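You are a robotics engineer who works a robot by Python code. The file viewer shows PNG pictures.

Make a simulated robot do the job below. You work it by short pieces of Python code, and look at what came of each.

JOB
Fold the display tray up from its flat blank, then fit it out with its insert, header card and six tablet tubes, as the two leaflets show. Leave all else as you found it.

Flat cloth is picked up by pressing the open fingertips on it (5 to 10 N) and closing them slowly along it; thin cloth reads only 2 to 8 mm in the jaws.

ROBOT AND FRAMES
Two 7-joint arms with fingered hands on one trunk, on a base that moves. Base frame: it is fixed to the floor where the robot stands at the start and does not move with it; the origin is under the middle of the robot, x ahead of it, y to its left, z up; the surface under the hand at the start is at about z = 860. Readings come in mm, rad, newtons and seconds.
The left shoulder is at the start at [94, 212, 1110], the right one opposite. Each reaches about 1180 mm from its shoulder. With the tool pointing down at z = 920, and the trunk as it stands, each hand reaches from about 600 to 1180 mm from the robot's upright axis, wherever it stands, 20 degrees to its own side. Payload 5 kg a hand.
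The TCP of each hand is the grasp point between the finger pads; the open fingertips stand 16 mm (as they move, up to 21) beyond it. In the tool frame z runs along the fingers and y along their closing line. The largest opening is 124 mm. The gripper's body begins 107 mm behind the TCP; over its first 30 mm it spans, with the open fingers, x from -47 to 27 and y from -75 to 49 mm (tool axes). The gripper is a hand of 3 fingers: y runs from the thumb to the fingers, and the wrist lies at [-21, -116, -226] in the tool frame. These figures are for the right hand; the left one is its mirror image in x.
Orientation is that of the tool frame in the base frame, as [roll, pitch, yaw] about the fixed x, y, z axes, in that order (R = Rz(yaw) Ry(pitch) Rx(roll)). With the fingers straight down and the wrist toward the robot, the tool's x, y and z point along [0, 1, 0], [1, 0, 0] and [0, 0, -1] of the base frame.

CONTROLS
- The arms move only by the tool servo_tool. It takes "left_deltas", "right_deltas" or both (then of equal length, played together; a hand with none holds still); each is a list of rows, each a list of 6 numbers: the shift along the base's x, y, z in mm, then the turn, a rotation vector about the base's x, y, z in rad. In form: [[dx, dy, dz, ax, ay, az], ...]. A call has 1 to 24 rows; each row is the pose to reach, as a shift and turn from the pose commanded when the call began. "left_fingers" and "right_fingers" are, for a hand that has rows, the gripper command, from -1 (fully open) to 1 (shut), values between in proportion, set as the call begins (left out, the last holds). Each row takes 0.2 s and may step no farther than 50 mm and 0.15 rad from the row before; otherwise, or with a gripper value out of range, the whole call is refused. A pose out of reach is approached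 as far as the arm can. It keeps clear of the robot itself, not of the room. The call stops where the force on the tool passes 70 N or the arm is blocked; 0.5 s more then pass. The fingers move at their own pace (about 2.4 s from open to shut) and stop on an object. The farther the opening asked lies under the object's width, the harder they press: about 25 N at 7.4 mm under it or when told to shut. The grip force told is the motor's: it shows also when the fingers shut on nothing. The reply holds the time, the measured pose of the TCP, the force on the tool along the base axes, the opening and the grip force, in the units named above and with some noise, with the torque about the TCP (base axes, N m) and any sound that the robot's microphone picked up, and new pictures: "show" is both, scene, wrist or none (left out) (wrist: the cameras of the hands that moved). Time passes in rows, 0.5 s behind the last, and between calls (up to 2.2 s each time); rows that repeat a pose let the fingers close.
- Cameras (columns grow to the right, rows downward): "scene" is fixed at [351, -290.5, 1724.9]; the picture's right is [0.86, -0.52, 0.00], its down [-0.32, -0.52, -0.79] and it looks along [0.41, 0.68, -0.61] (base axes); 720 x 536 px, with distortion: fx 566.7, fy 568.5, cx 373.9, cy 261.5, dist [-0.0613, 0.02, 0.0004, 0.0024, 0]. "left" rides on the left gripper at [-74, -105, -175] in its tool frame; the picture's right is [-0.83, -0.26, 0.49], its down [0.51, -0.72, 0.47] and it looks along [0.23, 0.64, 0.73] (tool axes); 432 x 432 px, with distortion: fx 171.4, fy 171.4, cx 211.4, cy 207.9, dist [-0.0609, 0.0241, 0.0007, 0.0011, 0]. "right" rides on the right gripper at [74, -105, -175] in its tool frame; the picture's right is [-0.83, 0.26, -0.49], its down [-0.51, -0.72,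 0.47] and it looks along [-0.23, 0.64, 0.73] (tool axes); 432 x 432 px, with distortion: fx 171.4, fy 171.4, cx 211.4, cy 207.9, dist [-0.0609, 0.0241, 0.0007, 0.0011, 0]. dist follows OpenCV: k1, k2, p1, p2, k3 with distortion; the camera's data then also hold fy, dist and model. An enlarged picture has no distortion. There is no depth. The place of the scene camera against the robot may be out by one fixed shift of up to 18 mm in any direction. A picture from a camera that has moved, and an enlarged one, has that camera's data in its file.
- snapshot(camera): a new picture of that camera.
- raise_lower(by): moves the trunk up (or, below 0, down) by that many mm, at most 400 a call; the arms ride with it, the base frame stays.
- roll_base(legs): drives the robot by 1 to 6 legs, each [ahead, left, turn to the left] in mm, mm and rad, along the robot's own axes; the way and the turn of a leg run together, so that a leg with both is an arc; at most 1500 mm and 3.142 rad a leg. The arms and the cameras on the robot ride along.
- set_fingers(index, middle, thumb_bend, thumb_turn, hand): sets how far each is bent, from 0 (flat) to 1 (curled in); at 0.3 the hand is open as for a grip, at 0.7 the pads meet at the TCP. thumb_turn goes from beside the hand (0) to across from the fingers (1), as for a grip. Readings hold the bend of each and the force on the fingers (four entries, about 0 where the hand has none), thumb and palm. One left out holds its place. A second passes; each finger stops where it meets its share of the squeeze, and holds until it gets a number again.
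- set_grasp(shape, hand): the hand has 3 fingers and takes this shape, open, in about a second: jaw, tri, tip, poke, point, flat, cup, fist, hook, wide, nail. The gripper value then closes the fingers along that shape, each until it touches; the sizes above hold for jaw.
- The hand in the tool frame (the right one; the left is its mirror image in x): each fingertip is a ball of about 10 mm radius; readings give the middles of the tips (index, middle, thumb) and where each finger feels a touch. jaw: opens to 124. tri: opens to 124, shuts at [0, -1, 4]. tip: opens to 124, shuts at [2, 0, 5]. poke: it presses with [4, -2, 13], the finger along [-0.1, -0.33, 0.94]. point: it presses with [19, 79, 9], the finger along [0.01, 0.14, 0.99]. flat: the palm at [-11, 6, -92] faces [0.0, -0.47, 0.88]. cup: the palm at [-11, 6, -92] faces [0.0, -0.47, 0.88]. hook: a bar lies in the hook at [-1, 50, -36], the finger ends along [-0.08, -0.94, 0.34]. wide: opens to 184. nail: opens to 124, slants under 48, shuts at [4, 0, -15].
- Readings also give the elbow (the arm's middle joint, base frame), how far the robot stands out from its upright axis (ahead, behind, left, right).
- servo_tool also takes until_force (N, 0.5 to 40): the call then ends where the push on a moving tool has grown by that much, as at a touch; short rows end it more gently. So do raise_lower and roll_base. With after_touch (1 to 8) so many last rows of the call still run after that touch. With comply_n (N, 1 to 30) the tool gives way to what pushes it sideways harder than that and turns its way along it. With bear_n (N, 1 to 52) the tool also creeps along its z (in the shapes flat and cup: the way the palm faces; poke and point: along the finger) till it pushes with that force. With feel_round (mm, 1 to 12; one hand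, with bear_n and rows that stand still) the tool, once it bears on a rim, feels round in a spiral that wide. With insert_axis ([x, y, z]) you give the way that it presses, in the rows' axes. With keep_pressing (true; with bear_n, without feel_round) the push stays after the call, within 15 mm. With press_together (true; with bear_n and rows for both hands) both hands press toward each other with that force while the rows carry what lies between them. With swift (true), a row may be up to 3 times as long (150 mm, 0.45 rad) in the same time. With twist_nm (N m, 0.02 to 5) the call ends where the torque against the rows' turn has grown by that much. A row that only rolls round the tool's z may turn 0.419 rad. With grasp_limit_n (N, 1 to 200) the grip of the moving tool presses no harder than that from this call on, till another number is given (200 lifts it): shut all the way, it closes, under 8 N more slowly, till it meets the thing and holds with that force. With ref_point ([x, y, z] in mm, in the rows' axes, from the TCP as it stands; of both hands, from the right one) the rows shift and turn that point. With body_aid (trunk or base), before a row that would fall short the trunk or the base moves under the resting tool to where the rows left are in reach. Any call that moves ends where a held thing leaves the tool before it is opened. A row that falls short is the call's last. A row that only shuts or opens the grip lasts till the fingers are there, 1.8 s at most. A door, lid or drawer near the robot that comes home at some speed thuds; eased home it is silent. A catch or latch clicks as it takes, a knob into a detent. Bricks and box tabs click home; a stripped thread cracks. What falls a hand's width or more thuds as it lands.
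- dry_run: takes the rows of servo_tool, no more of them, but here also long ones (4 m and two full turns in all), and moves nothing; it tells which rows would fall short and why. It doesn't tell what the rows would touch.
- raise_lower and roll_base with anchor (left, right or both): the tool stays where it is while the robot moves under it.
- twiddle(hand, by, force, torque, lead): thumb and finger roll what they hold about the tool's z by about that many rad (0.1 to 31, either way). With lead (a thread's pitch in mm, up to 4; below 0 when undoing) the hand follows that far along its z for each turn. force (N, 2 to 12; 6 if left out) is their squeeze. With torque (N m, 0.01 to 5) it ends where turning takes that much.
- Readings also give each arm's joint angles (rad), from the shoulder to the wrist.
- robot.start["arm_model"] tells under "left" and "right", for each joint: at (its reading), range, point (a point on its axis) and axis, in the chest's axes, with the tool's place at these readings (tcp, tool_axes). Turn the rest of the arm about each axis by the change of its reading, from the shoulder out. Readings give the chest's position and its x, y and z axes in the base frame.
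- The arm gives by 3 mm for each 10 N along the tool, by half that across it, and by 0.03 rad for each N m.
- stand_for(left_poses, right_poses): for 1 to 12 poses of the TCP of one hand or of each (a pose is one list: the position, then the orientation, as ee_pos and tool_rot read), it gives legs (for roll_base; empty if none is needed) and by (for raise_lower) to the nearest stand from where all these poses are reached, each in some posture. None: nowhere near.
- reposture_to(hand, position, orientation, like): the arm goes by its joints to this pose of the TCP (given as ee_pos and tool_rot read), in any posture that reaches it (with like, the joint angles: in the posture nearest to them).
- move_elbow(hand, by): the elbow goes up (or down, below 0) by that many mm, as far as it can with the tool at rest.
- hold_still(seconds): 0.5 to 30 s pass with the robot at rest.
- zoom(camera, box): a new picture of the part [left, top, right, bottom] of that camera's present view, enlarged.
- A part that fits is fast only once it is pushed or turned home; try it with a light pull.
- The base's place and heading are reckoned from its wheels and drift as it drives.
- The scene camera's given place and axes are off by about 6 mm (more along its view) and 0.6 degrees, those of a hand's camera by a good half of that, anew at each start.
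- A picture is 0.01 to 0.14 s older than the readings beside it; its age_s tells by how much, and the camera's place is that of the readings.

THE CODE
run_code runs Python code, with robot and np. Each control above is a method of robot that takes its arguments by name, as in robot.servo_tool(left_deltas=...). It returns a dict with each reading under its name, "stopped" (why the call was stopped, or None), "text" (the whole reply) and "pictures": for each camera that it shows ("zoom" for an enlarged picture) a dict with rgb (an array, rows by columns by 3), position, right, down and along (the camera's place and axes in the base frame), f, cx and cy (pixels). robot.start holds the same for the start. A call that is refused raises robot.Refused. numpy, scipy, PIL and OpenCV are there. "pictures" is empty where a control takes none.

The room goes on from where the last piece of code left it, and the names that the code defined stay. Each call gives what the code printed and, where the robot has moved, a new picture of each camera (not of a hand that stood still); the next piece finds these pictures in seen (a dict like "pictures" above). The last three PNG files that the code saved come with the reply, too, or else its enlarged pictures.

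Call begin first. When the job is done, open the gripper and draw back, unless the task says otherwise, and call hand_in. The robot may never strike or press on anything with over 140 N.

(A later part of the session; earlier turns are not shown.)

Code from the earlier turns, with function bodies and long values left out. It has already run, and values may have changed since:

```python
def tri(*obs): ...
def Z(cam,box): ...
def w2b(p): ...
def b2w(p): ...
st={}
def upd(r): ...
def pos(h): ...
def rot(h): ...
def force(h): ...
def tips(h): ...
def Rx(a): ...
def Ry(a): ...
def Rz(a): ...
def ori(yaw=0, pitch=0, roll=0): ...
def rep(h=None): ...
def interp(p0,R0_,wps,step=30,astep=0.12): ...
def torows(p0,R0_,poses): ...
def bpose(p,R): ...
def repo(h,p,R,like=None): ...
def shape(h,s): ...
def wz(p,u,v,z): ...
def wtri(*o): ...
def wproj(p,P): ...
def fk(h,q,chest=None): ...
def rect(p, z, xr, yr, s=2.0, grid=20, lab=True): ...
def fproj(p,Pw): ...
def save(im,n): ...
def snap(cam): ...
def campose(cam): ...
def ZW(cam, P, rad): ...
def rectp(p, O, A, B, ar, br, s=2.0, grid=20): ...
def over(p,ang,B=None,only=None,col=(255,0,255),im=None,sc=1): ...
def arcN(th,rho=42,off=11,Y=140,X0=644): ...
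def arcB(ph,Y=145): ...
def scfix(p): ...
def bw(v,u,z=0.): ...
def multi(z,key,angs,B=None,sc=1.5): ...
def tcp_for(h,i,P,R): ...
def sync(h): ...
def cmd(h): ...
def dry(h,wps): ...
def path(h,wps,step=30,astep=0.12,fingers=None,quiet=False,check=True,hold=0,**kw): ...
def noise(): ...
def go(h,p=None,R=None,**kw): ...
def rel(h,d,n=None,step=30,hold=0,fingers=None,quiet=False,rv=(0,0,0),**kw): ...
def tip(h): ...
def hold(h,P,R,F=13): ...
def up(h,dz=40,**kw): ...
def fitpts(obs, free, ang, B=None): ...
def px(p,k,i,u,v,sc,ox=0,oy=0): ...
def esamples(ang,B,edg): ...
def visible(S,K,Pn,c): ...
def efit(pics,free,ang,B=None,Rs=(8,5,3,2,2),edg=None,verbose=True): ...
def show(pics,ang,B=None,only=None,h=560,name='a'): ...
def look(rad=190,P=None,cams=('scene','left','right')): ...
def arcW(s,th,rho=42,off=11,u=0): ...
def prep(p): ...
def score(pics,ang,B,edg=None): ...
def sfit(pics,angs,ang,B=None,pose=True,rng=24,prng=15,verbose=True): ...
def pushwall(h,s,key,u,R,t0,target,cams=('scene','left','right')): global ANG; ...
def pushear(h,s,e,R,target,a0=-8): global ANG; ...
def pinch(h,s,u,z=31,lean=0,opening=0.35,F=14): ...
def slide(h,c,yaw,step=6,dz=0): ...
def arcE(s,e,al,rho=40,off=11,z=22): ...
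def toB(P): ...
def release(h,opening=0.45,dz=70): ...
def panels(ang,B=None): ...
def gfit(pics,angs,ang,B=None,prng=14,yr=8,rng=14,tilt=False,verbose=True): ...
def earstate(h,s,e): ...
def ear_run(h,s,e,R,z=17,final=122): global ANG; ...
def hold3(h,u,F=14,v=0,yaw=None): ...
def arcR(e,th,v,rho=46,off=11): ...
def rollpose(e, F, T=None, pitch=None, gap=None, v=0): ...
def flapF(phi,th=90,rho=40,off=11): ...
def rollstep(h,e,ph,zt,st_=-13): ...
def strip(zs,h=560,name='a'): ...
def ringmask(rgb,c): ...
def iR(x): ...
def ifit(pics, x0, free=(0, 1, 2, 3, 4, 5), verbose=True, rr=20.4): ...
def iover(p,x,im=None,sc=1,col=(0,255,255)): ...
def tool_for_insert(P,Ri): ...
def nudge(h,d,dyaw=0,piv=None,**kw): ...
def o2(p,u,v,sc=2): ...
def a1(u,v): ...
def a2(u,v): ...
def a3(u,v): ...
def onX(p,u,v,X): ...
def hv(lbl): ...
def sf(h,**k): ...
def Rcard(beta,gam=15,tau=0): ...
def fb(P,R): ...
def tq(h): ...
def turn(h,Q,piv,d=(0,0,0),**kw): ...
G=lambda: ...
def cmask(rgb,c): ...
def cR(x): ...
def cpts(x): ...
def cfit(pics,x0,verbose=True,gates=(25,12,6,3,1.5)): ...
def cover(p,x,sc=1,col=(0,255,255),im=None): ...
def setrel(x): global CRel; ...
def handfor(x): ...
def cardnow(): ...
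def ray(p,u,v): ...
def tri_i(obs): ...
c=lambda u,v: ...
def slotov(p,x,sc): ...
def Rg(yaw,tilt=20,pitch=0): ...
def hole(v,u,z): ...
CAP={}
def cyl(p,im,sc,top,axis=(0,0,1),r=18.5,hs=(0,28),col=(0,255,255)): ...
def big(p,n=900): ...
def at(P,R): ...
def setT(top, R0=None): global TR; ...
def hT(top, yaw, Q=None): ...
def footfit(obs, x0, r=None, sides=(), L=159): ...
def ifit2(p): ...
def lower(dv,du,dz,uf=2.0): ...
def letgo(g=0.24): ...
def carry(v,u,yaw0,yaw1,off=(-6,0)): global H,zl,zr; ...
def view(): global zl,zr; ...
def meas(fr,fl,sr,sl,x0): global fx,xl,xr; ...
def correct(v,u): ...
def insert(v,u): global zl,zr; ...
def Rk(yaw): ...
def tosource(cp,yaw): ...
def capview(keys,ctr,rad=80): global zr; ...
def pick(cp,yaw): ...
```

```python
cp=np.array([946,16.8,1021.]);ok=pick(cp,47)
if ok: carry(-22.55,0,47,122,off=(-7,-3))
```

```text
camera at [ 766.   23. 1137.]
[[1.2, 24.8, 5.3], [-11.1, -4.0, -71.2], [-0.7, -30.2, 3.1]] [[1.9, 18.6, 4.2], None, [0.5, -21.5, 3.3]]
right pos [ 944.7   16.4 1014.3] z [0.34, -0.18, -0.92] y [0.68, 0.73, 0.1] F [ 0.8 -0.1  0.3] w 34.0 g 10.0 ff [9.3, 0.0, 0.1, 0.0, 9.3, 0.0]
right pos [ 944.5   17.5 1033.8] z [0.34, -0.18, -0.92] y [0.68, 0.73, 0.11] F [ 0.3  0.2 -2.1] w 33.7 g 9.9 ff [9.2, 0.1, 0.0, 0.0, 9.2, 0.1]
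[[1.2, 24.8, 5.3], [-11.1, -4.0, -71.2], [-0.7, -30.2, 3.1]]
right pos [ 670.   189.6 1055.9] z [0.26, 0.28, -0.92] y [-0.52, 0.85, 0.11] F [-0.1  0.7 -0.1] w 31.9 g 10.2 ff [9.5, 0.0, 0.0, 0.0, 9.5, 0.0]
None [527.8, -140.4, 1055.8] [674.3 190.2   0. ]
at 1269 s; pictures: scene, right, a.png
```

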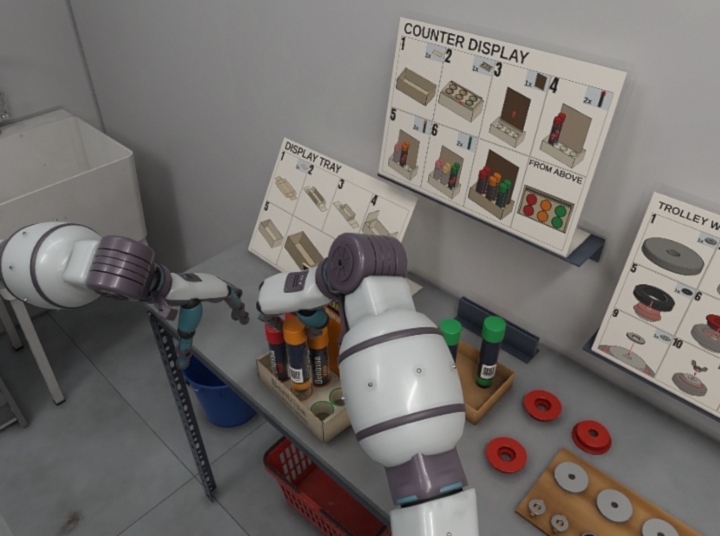

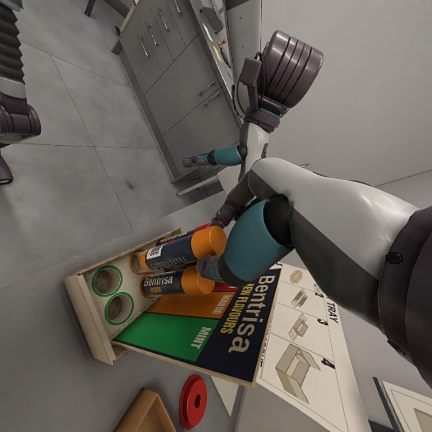

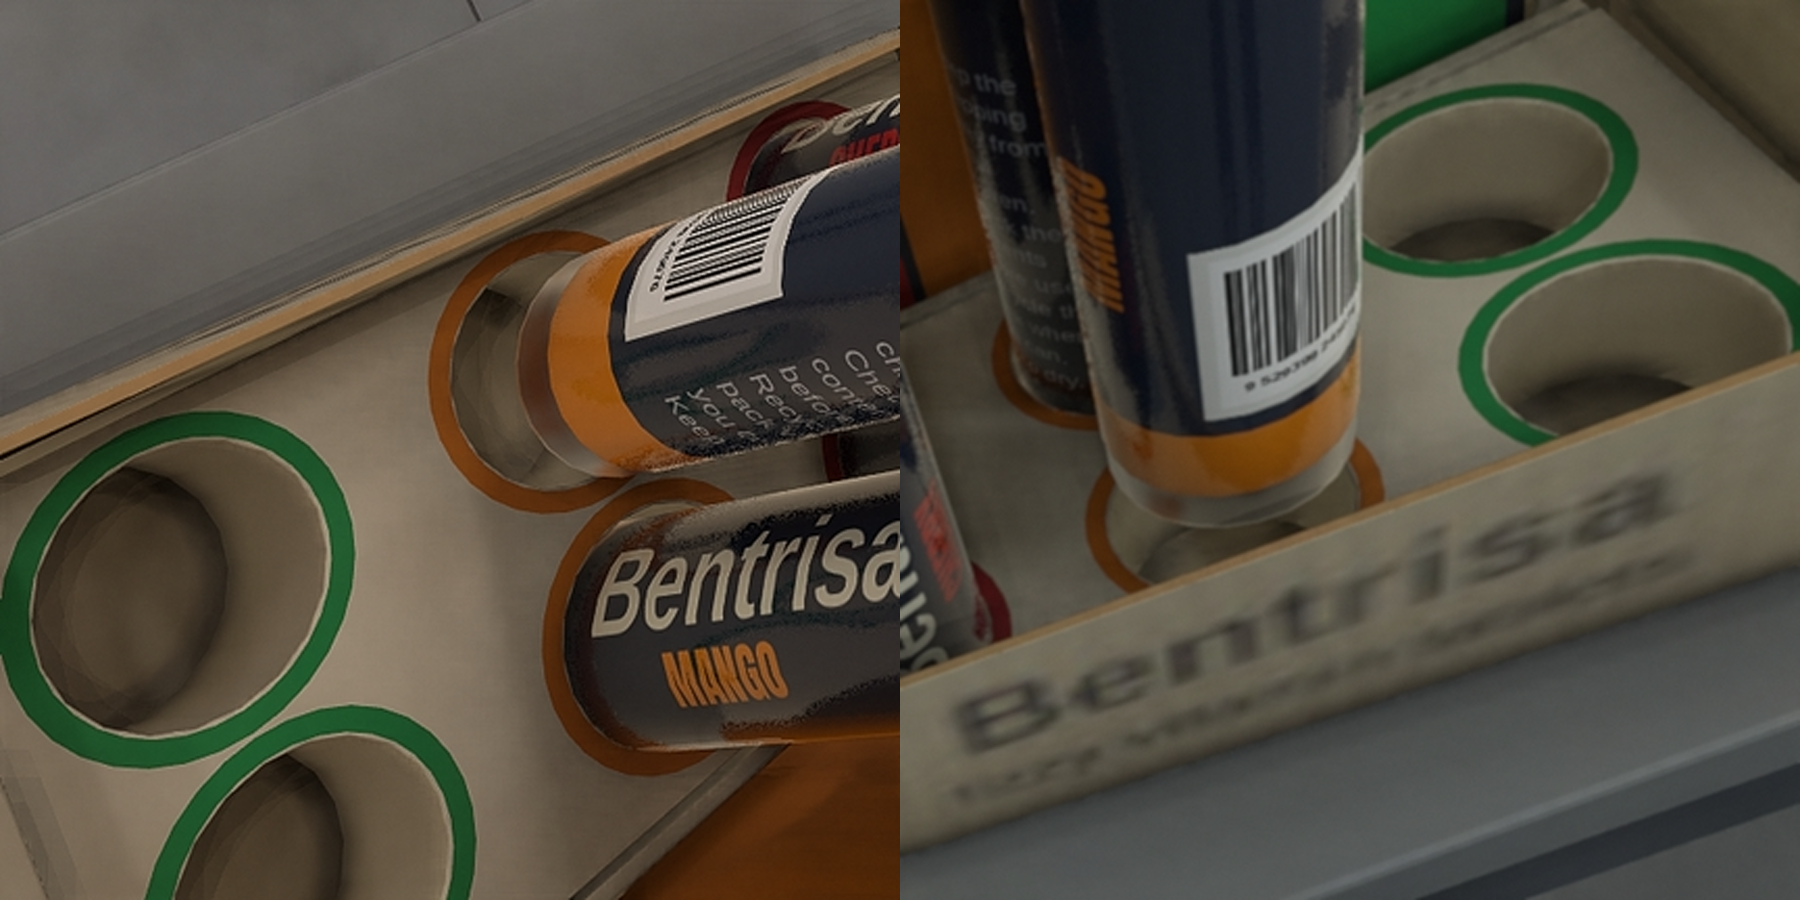

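```python
meas([(557,274),(530,308),(518,352),(522,400),(540,438),(572,466),(618,477)],[(216,480),(245,511),(295,527),(350,522),(405,499),(443,467)],
     [(640,234),(760,190),(890,146),(700,462),(800,438),(890,420)],[(195,400),(160,200),(122,10),(460,350),(462,180),(465,20)],[-22,0,17])
print(st['right_fingertips'])
```

```text
insert [693.7 192.4 891.5  -2.6   0.    0. ] n 2601 rms 0.96
insert [697.1 189.1 891.5  -2.6   0.    0. ] n 2000 rms 0.95
foot v,u,z [-21.7  -1.1  18. ] lean deg (v,u) [-0.7  0. ] r 17.5 rms 0.24
[[1.6, 24.8, 5.6], [-12.1, -2.6, -71.0], [-0.2, -30.3, 2.6]]
at 1269 s; pictures: a.png
```

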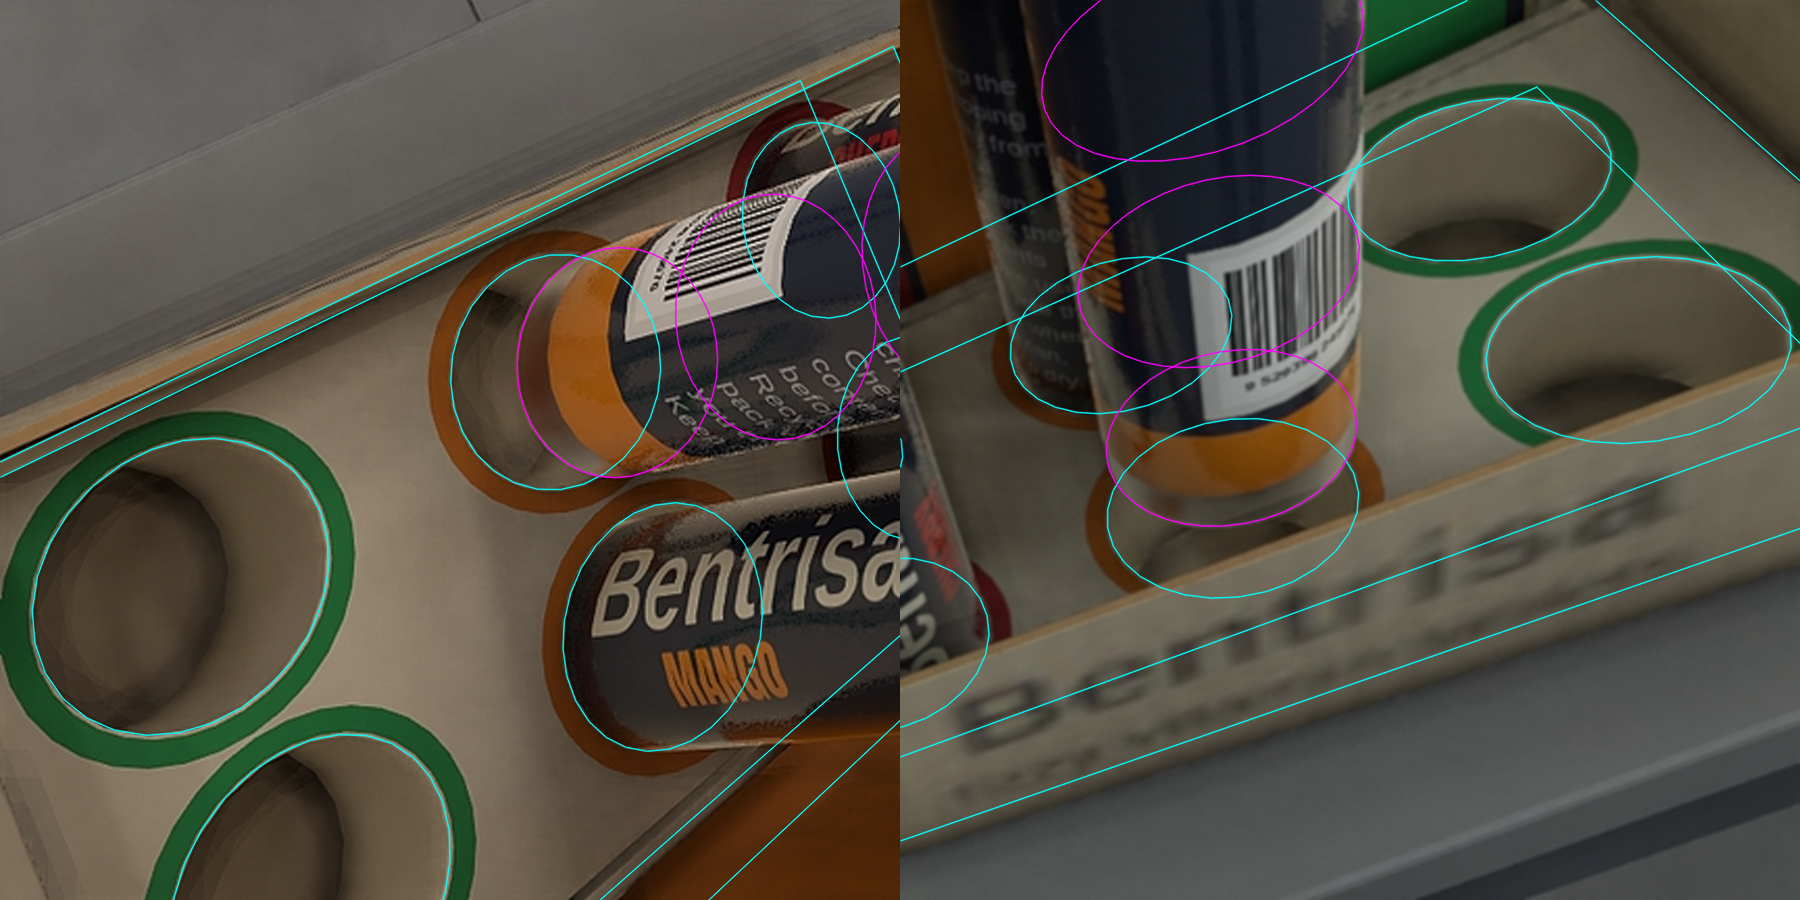

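```python
insert(-22.55,0)
```

```text
went down 45.3 stopped
right pos [ 672.   190.2 1011.7] z [0.25, 0.28, -0.93] y [-0.53, 0.84, 0.11] F [ 0.1  0.2 -0.7] w 31.2 g 10.0 ff [9.3, 0.1, 0.0, 0.1, 9.4, 0.0]
at 1275 s; pictures: scene, right, a.png
```

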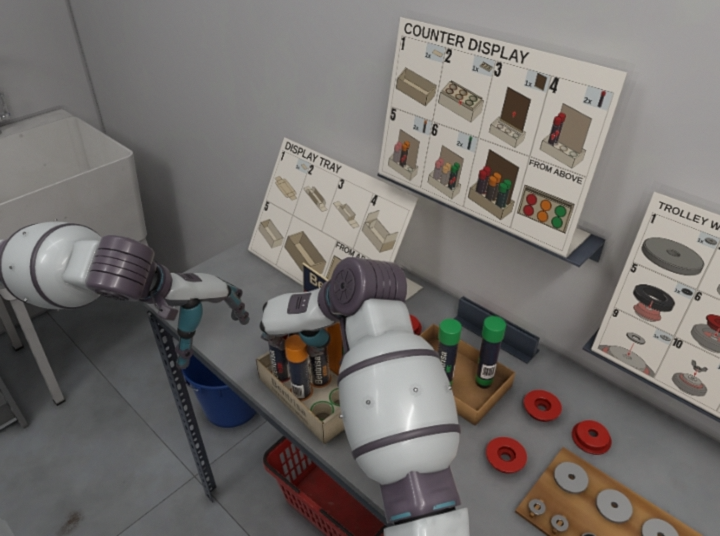

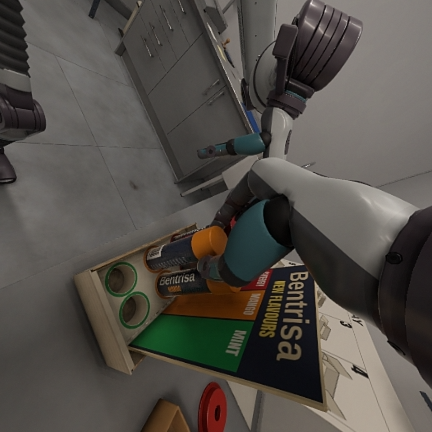

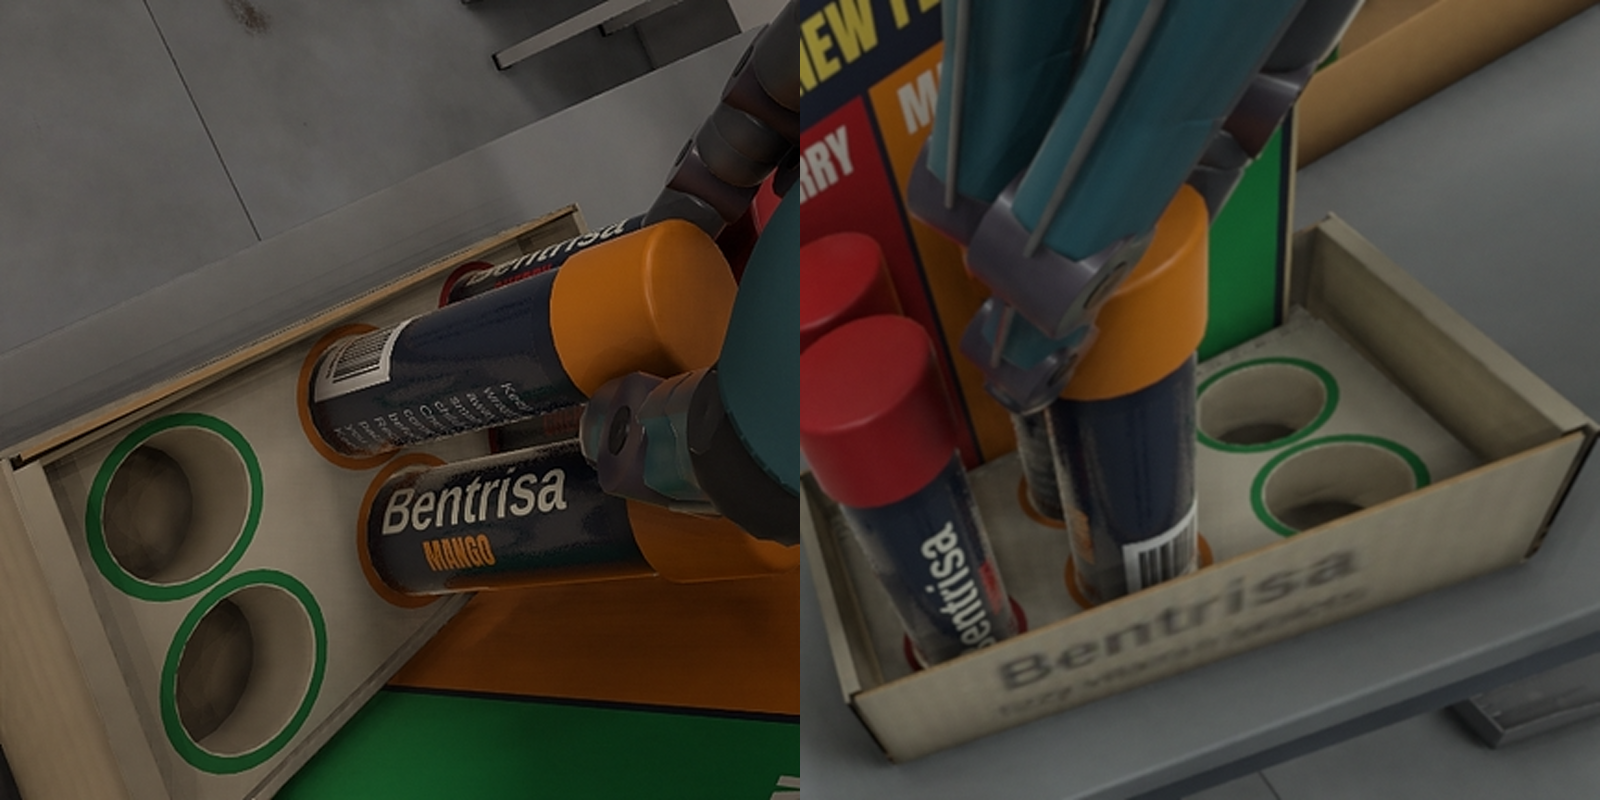

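```python
letgo(0.27)
tosource(np.r_[CAP['Gf'][:2],1021],45)
LV=((555,295,985),ori(8))
path('left',[((555,345,985),ori(8)),LV],step=20)
capview(('Gn','Gf'),(935,-20,1015),75)
```

```text
[[0.8, 33.2, 4.4], [-12.1, -4.1, -56.9], [-0.3, -34.7, 3.9]] [0.0, 0.0, 0.1, 0.0, 0.1, 0.0]
right pos [ 948.5  -36.2 1060.5] z [0.33, -0.2, -0.92] y [0.71, 0.7, 0.1] F [ 0.1 -0.1  0. ] w 50.2 g 0.0 ff [0.0, 0.1, 0.1, 0.0, 0.0, 0.0]
NOT MOVED: left hand would fall short: row 1, 2 (row 1: joint 4 at its end (1 is at the shoulder); short by 12.0 mm and 0.0 rad; the last pose is in reach with the trunk moved by 50.0 mm; with body_aid the robot looks for a place from which the rows are in reach)
left fingertips at the last pose, as now bent (base frame): [[516.0, 462.0, 983.0], [507.0, 483.0, 981.0], [382.0, 411.0, 984.0]]
Traceback (most recent call last):
  File "code145", line 4, in <module>
    path('left',[((555,345,985),ori(8)),LV],step=20)
    ~~~~^^^^^^^^^^^^^^^^^^^^^^^^^^^^^^^^^^^^^^^^^^^^
RuntimeError: out of reach
at 1287 s; pictures: scene, right
```

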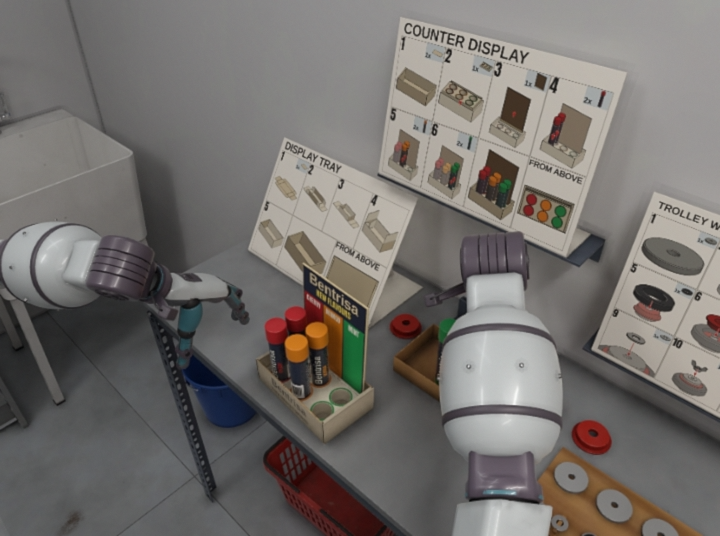

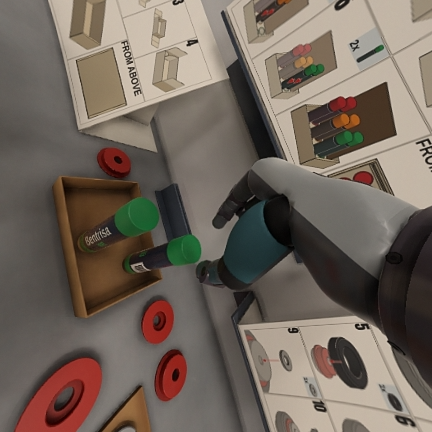

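```python
for LV in (((585,318,970),ori(22)),((595,320,965),ori(22)),((600,325,960),ori(25))):
    t=dry('left',[LV]);print(t.split('\n')[0])
    if t.startswith('every'): path('left',[LV],step=15);break
capview(('Gn','Gf'),(935,-20,1015),75)
```

```text
every row is in reach
left pos [585.7 317.9 971.5] z [0.01, -0.0, -1.0] y [0.93, 0.37, 0.0] F [-1.1 -0.3  0. ] w 121.4 g 0.1 ff [0.0, 0.0, 0.1, 0.1, 0.1, 0.0]
at 1288 s; pictures: scene, left, a.png
```

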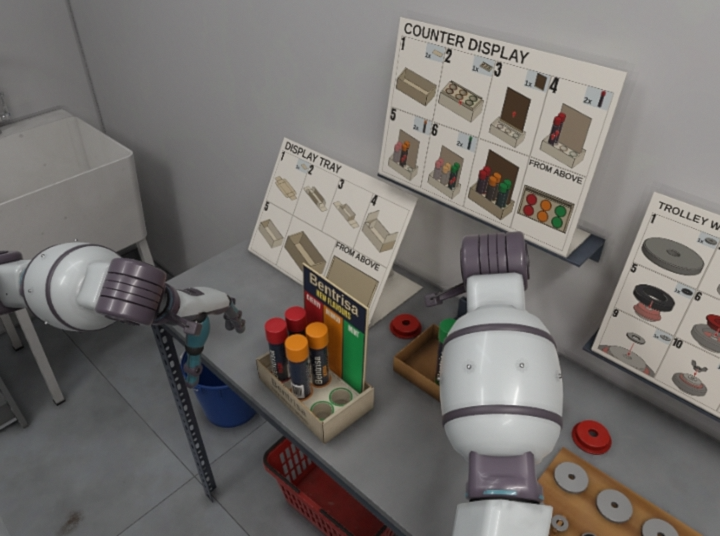

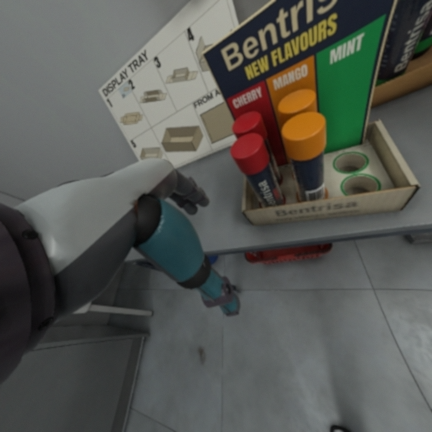

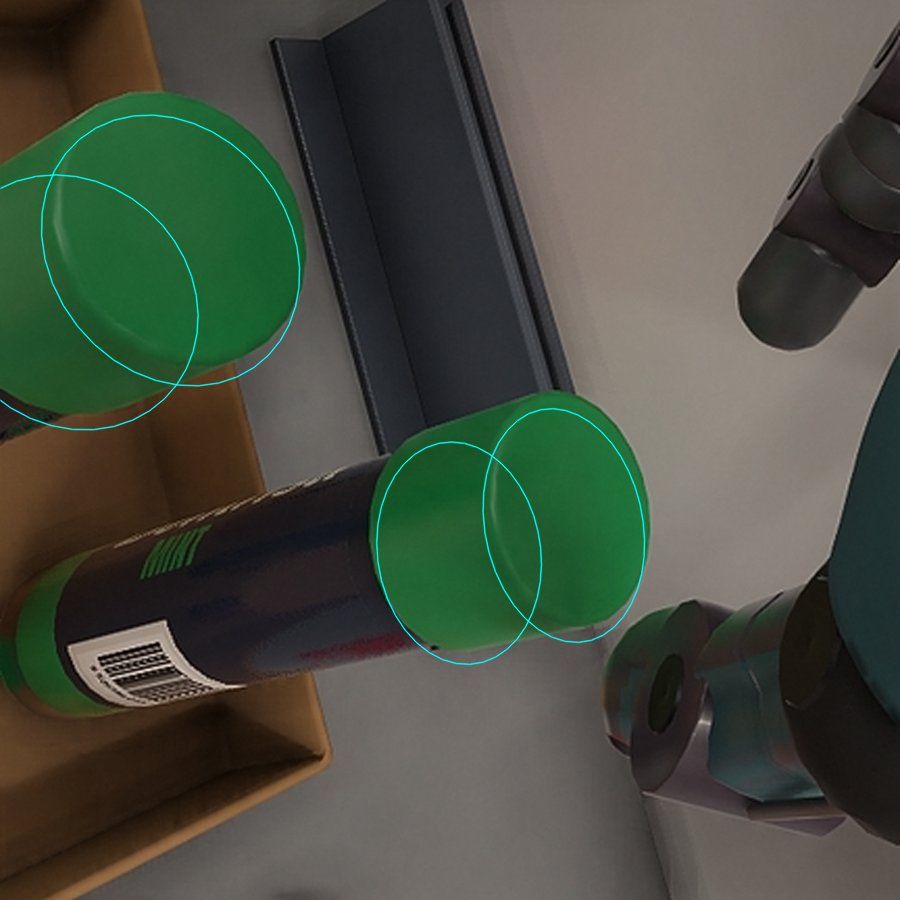

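```python
cp=np.array([950,-35,1021.]);ok=pick(cp,47)
if ok: carry(22.55,-60,47,112,off=(-3,-4))
```

```text
camera at [ 770.  -29. 1137.]
[[0.5, 26.1, 5.6], [-12.7, -3.0, -70.6], [-0.2, -28.0, 4.1]] [[1.1, 20.2, 3.9], None, [0.5, -20.8, 3.7]]
right pos [ 948.   -35.5 1014. ] z [0.34, -0.19, -0.92] y [0.68, 0.72, 0.1] F [0.1 0.2 0.4] w 33.8 g 10.0 ff [8.6, 0.0, 0.0, 0.0, 9.0, 0.0]
right pos [ 948.8  -34.2 1033.6] z [0.33, -0.19, -0.92] y [0.68, 0.72, 0.1] F [-0.7  0.6 -1.5] w 34.0 g 10.1 ff [8.6, 0.0, 0.1, 0.0, 8.6, 0.1]
[[0.5, 26.1, 5.6], [-12.7, -3.0, -70.6], [-0.2, -28.0, 4.1]]
right pos [ 713.4  127.  1058. ] z [0.31, 0.23, -0.92] y [-0.37, 0.92, 0.11] F [-0.1  0.2 -0.7] w 33.9 g 9.7 ff [8.5, 0.0, 0.0, 0.1, 8.7, 0.0]
None [513.6, -179.1, 1058.6] [716.5 128.1   0. ]
at 1308 s; pictures: scene, right, a.png
```

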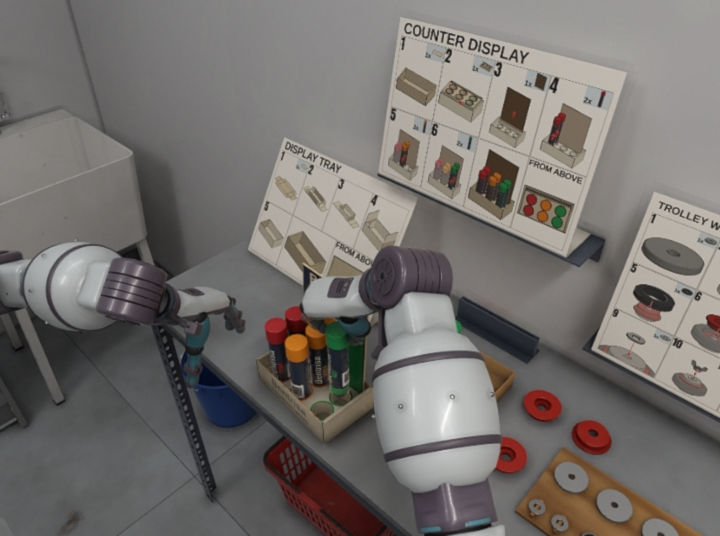

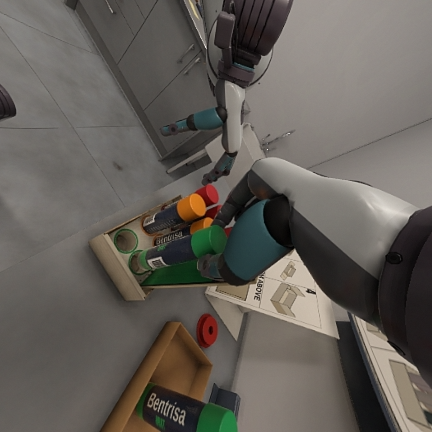

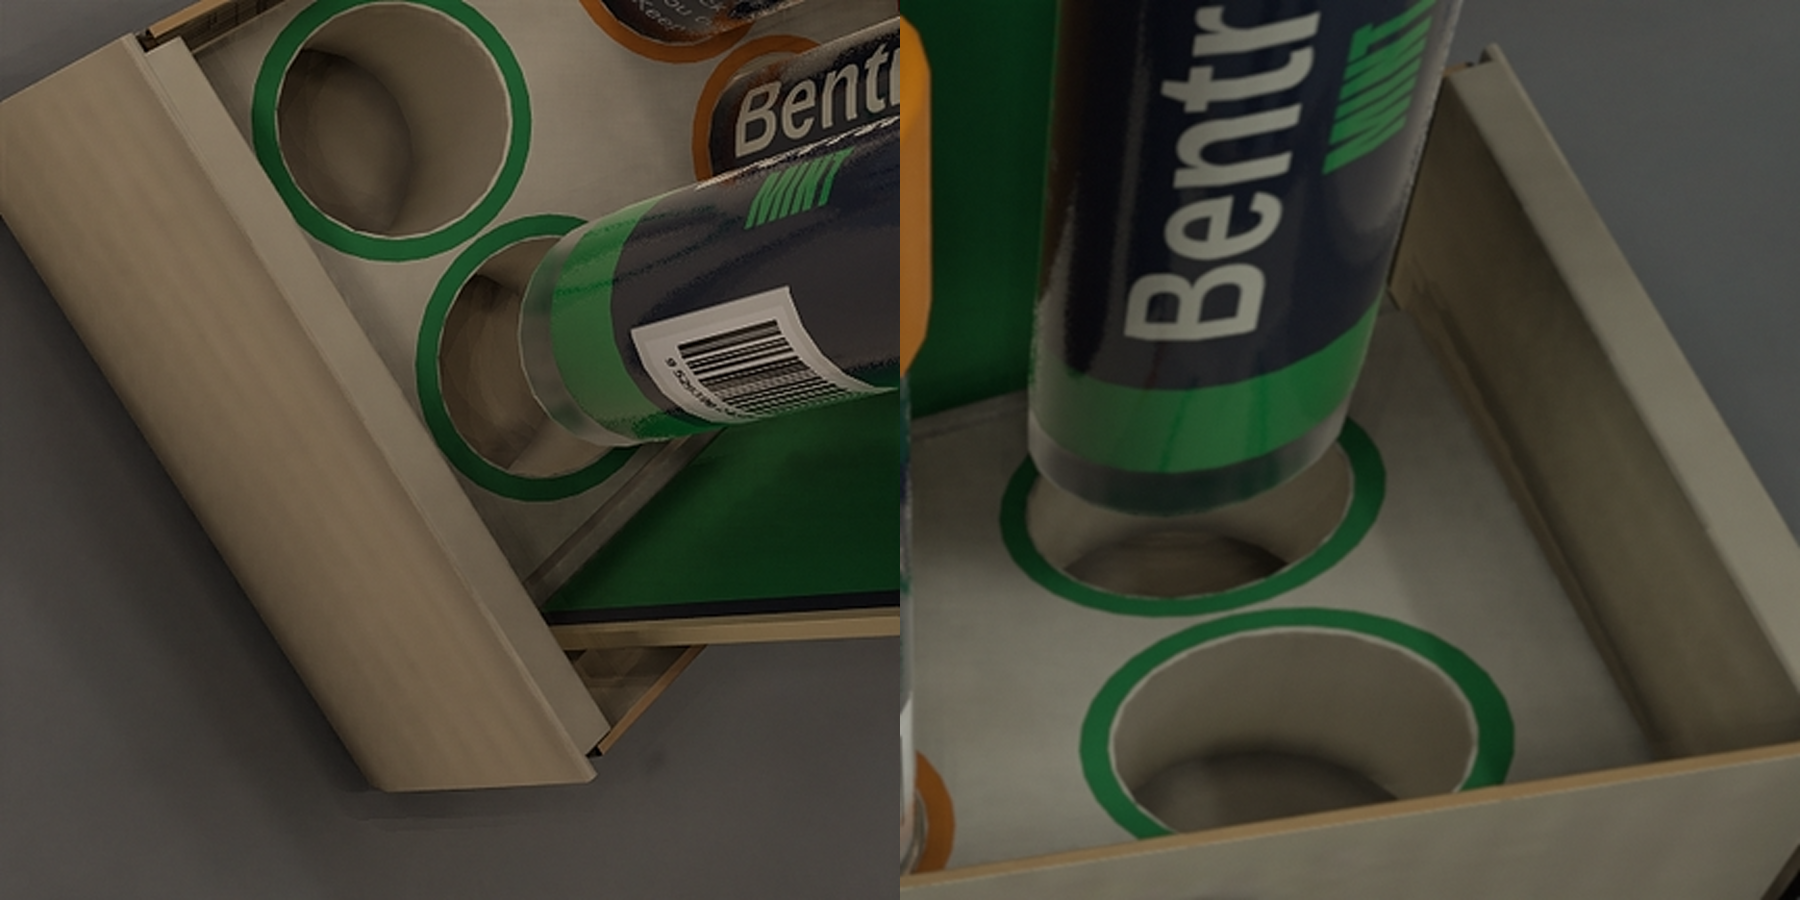

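```python
meas([(553,250),(529,285),(519,330),(524,375),(543,412),(576,438),(620,446)],[(134,463),(165,495),(220,513),(290,513),(360,493),(415,460)],
     [(640,203),(760,160),(890,115),(690,435),(790,414),(890,391)],[(130,400),(142,200),(158,10),(478,310),(520,160),(561,10)],[22,-60,18])
```

```text
insert [693.5 192.  891.5  -2.6   0.    0. ] n 1534 rms 0.87
insert [697.3 189.7 891.5  -2.6   0.    0. ] n 1475 rms 0.91
foot v,u,z [ 22.8 -58.1  17.5] lean deg (v,u) [-0.7 -0.5] r 17.5 rms 0.29
at 1308 s; pictures: a.png
```

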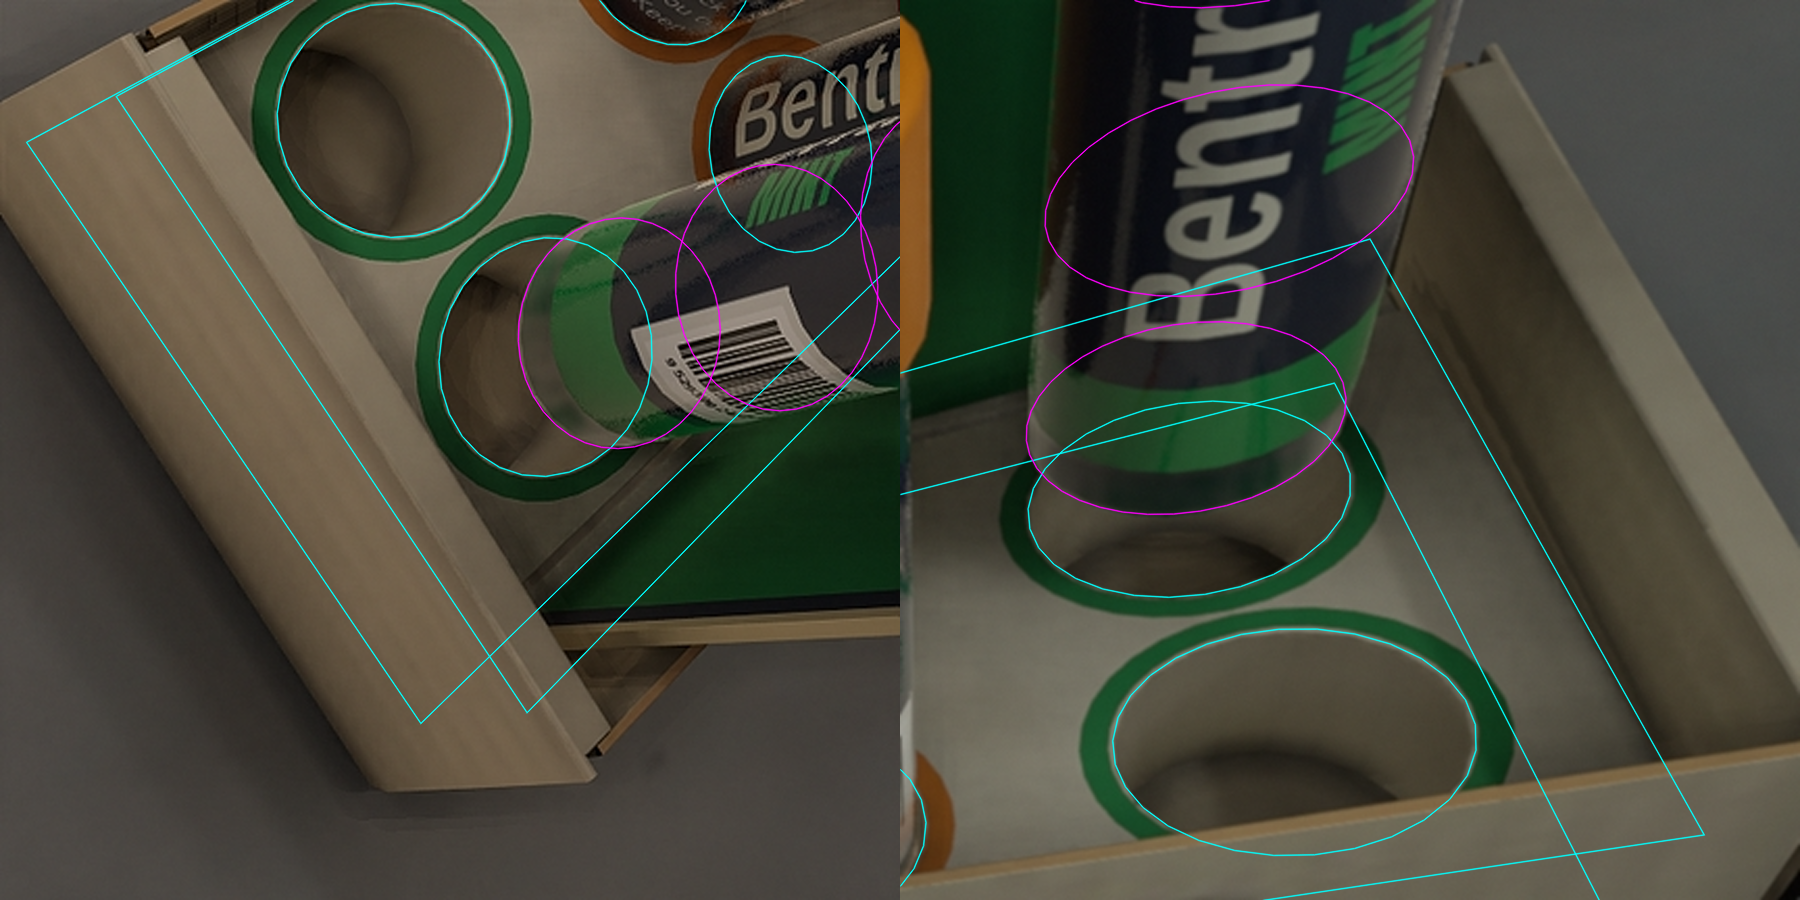

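```python
insert(22.55,-60)
```

```text
went down 43.5 stopped
right pos [ 715.7  126.6 1014.1] z [0.3, 0.22, -0.93] y [-0.37, 0.92, 0.1] F [-0.3  0.4 -1.3] w 33.9 g 9.8 ff [8.8, 0.0, 0.0, 0.0, 8.6, 0.0]
at 1315 s; pictures: scene, right, a.png
```

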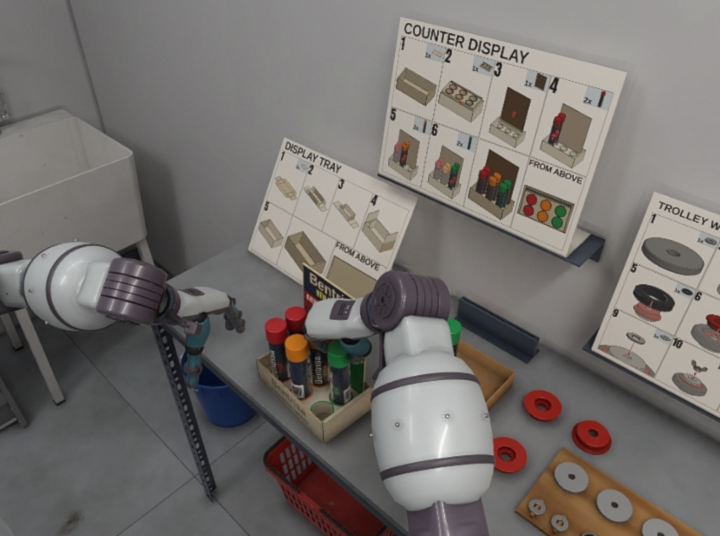

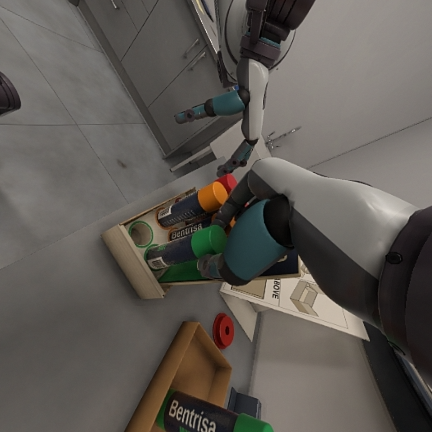

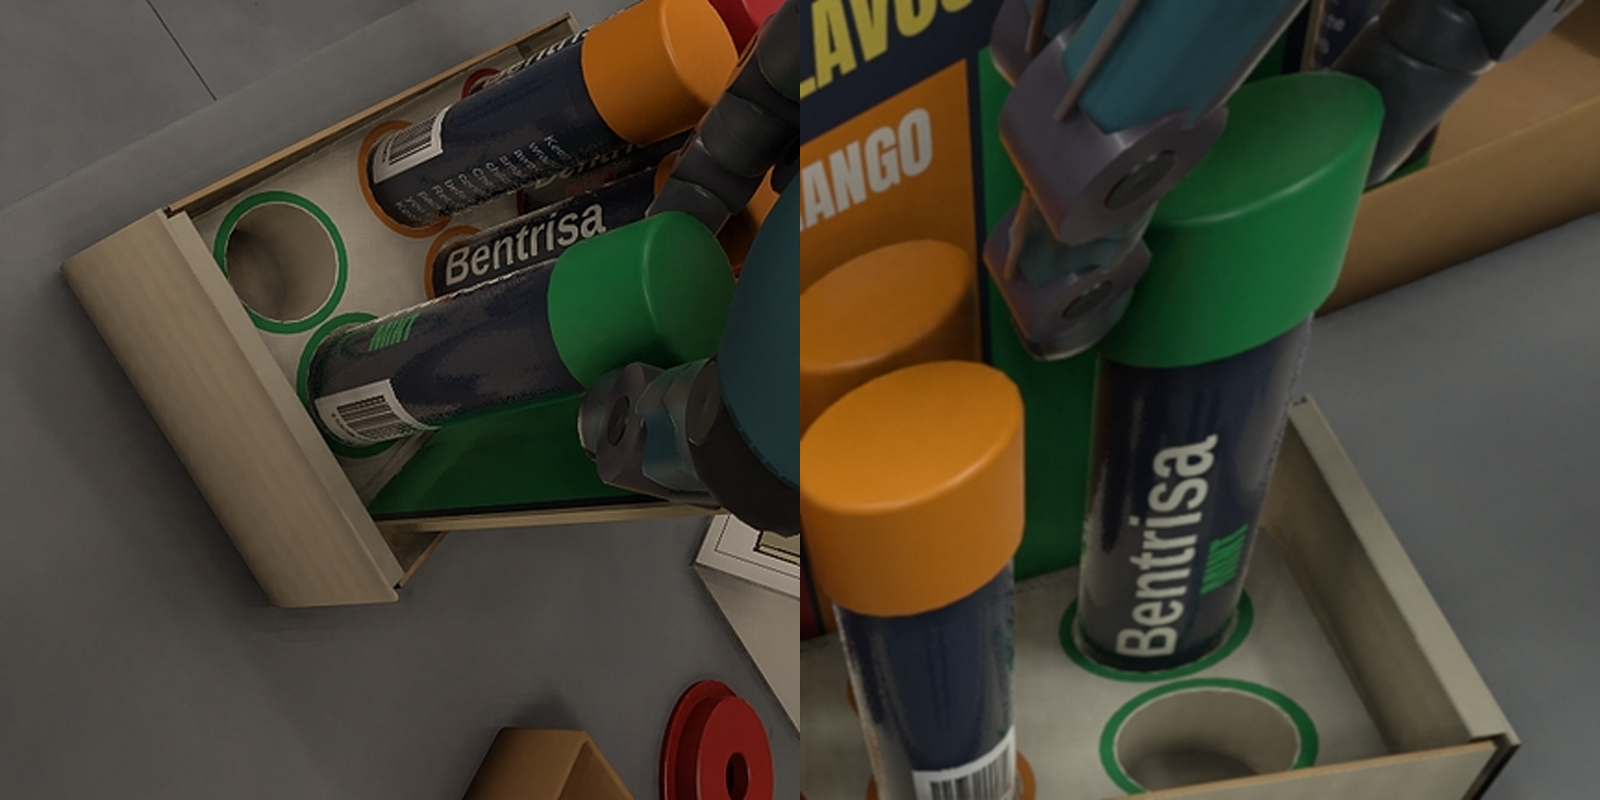

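```python
rel('right',(0,0,-1.5),n=1,hold=2,quiet=True);upd(robot.hold_still(seconds=0.5));rep('right')
letgo(0.27)
tosource(np.r_[CAP['Gn'][:2],1021],47)
capview(('Gn',),(890,18,1015),60)
```

```text
right pos [ 715.5  126.7 1013.8] z [0.3, 0.22, -0.93] y [-0.37, 0.92, 0.1] F [-0.3  0.1  2.7] w 33.9 g 10.1 ff [8.9, 0.1, 0.0, 0.0, 8.9, 0.0]
[[0.8, 31.4, 5.0], [-12.9, -3.7, -56.6], [-0.9, -34.0, 3.5]] [0.0, 0.0, 0.0, 0.1, 0.0, 0.1]
right pos [ 890.4   22.2 1059.2] z [0.34, -0.18, -0.92] y [0.68, 0.73, 0.11] F [0.2 0.3 0.6] w 47.6 g 0.1 ff [0.0, 0.0, 0.0, 0.0, 0.1, 0.0]
at 1326 s; pictures: scene, right, a.png
```

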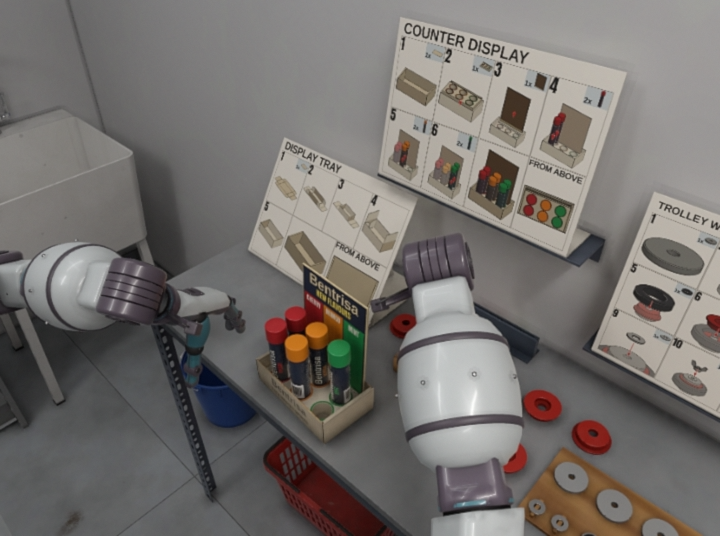

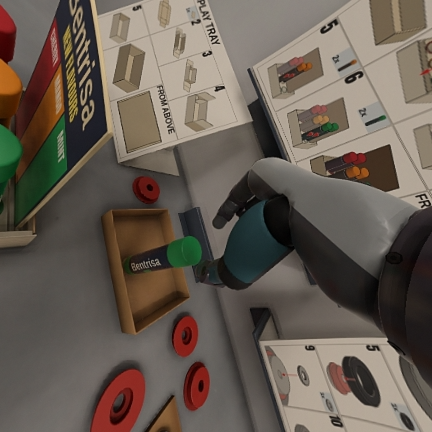

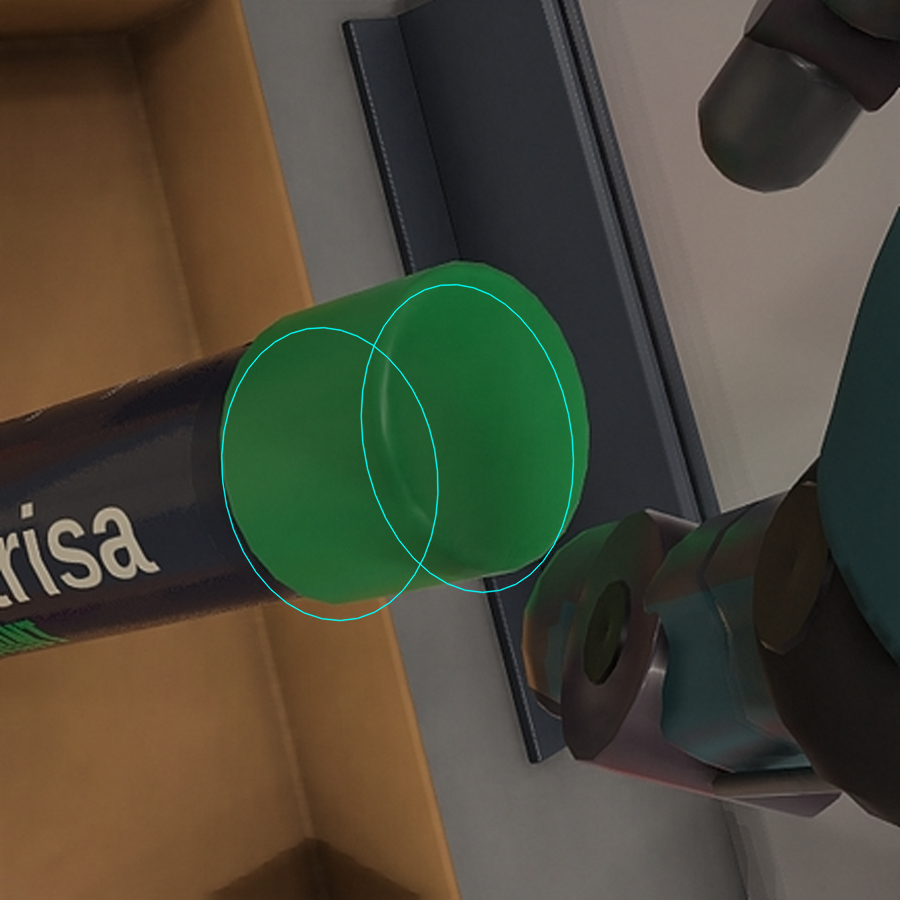

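```python
print(np.round(cmd('right')[0],1),np.round(pos('right'),1))
ps=[]
for k in range(2): upd(robot.hold_still(seconds=0.5));ps.append(pos('right'))
print(np.round(ps,1))
if np.linalg.norm(np.mean(ps,0)-cmd('right')[0])>2: sync('right');print('synced')
cp=np.array([889.5,19,1021.]);ok=pick(cp,47)
if ok: carry(-22.55,-60,47,122,off=(-7,-3))
```

```text
[ 888.6   19.5 1059.8] [ 890.2   22.5 1058.9]
[[ 890.1   22.5 1059. ]
 [ 890.1   22.5 1059. ]]
synced
camera at [ 710.   25. 1137.]
[[1.8, 26.0, 5.0], [-12.9, -2.9, -70.6], [0.2, -28.4, 3.3]] [[2.8, 18.7, 4.1], None, [0.6, -20.9, 3.8]]
right pos [ 889.    18.7 1014.4] z [0.34, -0.18, -0.92] y [0.68, 0.73, 0.11] F [-0.1  0.2  0. ] w 33.8 g 9.8 ff [8.4, 0.1, 0.0, 0.1, 8.4, 0.0]
right pos [ 889.    17.7 1033.6] z [0.34, -0.18, -0.92] y [0.68, 0.73, 0.11] F [ 0.5  0.4 -1.6] w 32.8 g 10.4 ff [8.6, 0.1, 0.1, 0.0, 9.0, 0.1]
[[1.8, 26.0, 5.0], [-12.9, -2.9, -70.6], [1.6, -28.5, 3.6]]
right pos [ 669.3  126.7 1055.7] z [0.27, 0.28, -0.92] y [-0.52, 0.85, 0.11] F [-0.9 -0.1 -2. ] w 32.8 g 9.7 ff [8.6, 0.0, 0.0, 0.0, 8.8, 0.1]
None [503.6, -179.0, 1042.0] [671.4 130.2   0. ]
at 1347 s; pictures: scene, right, a.png
```

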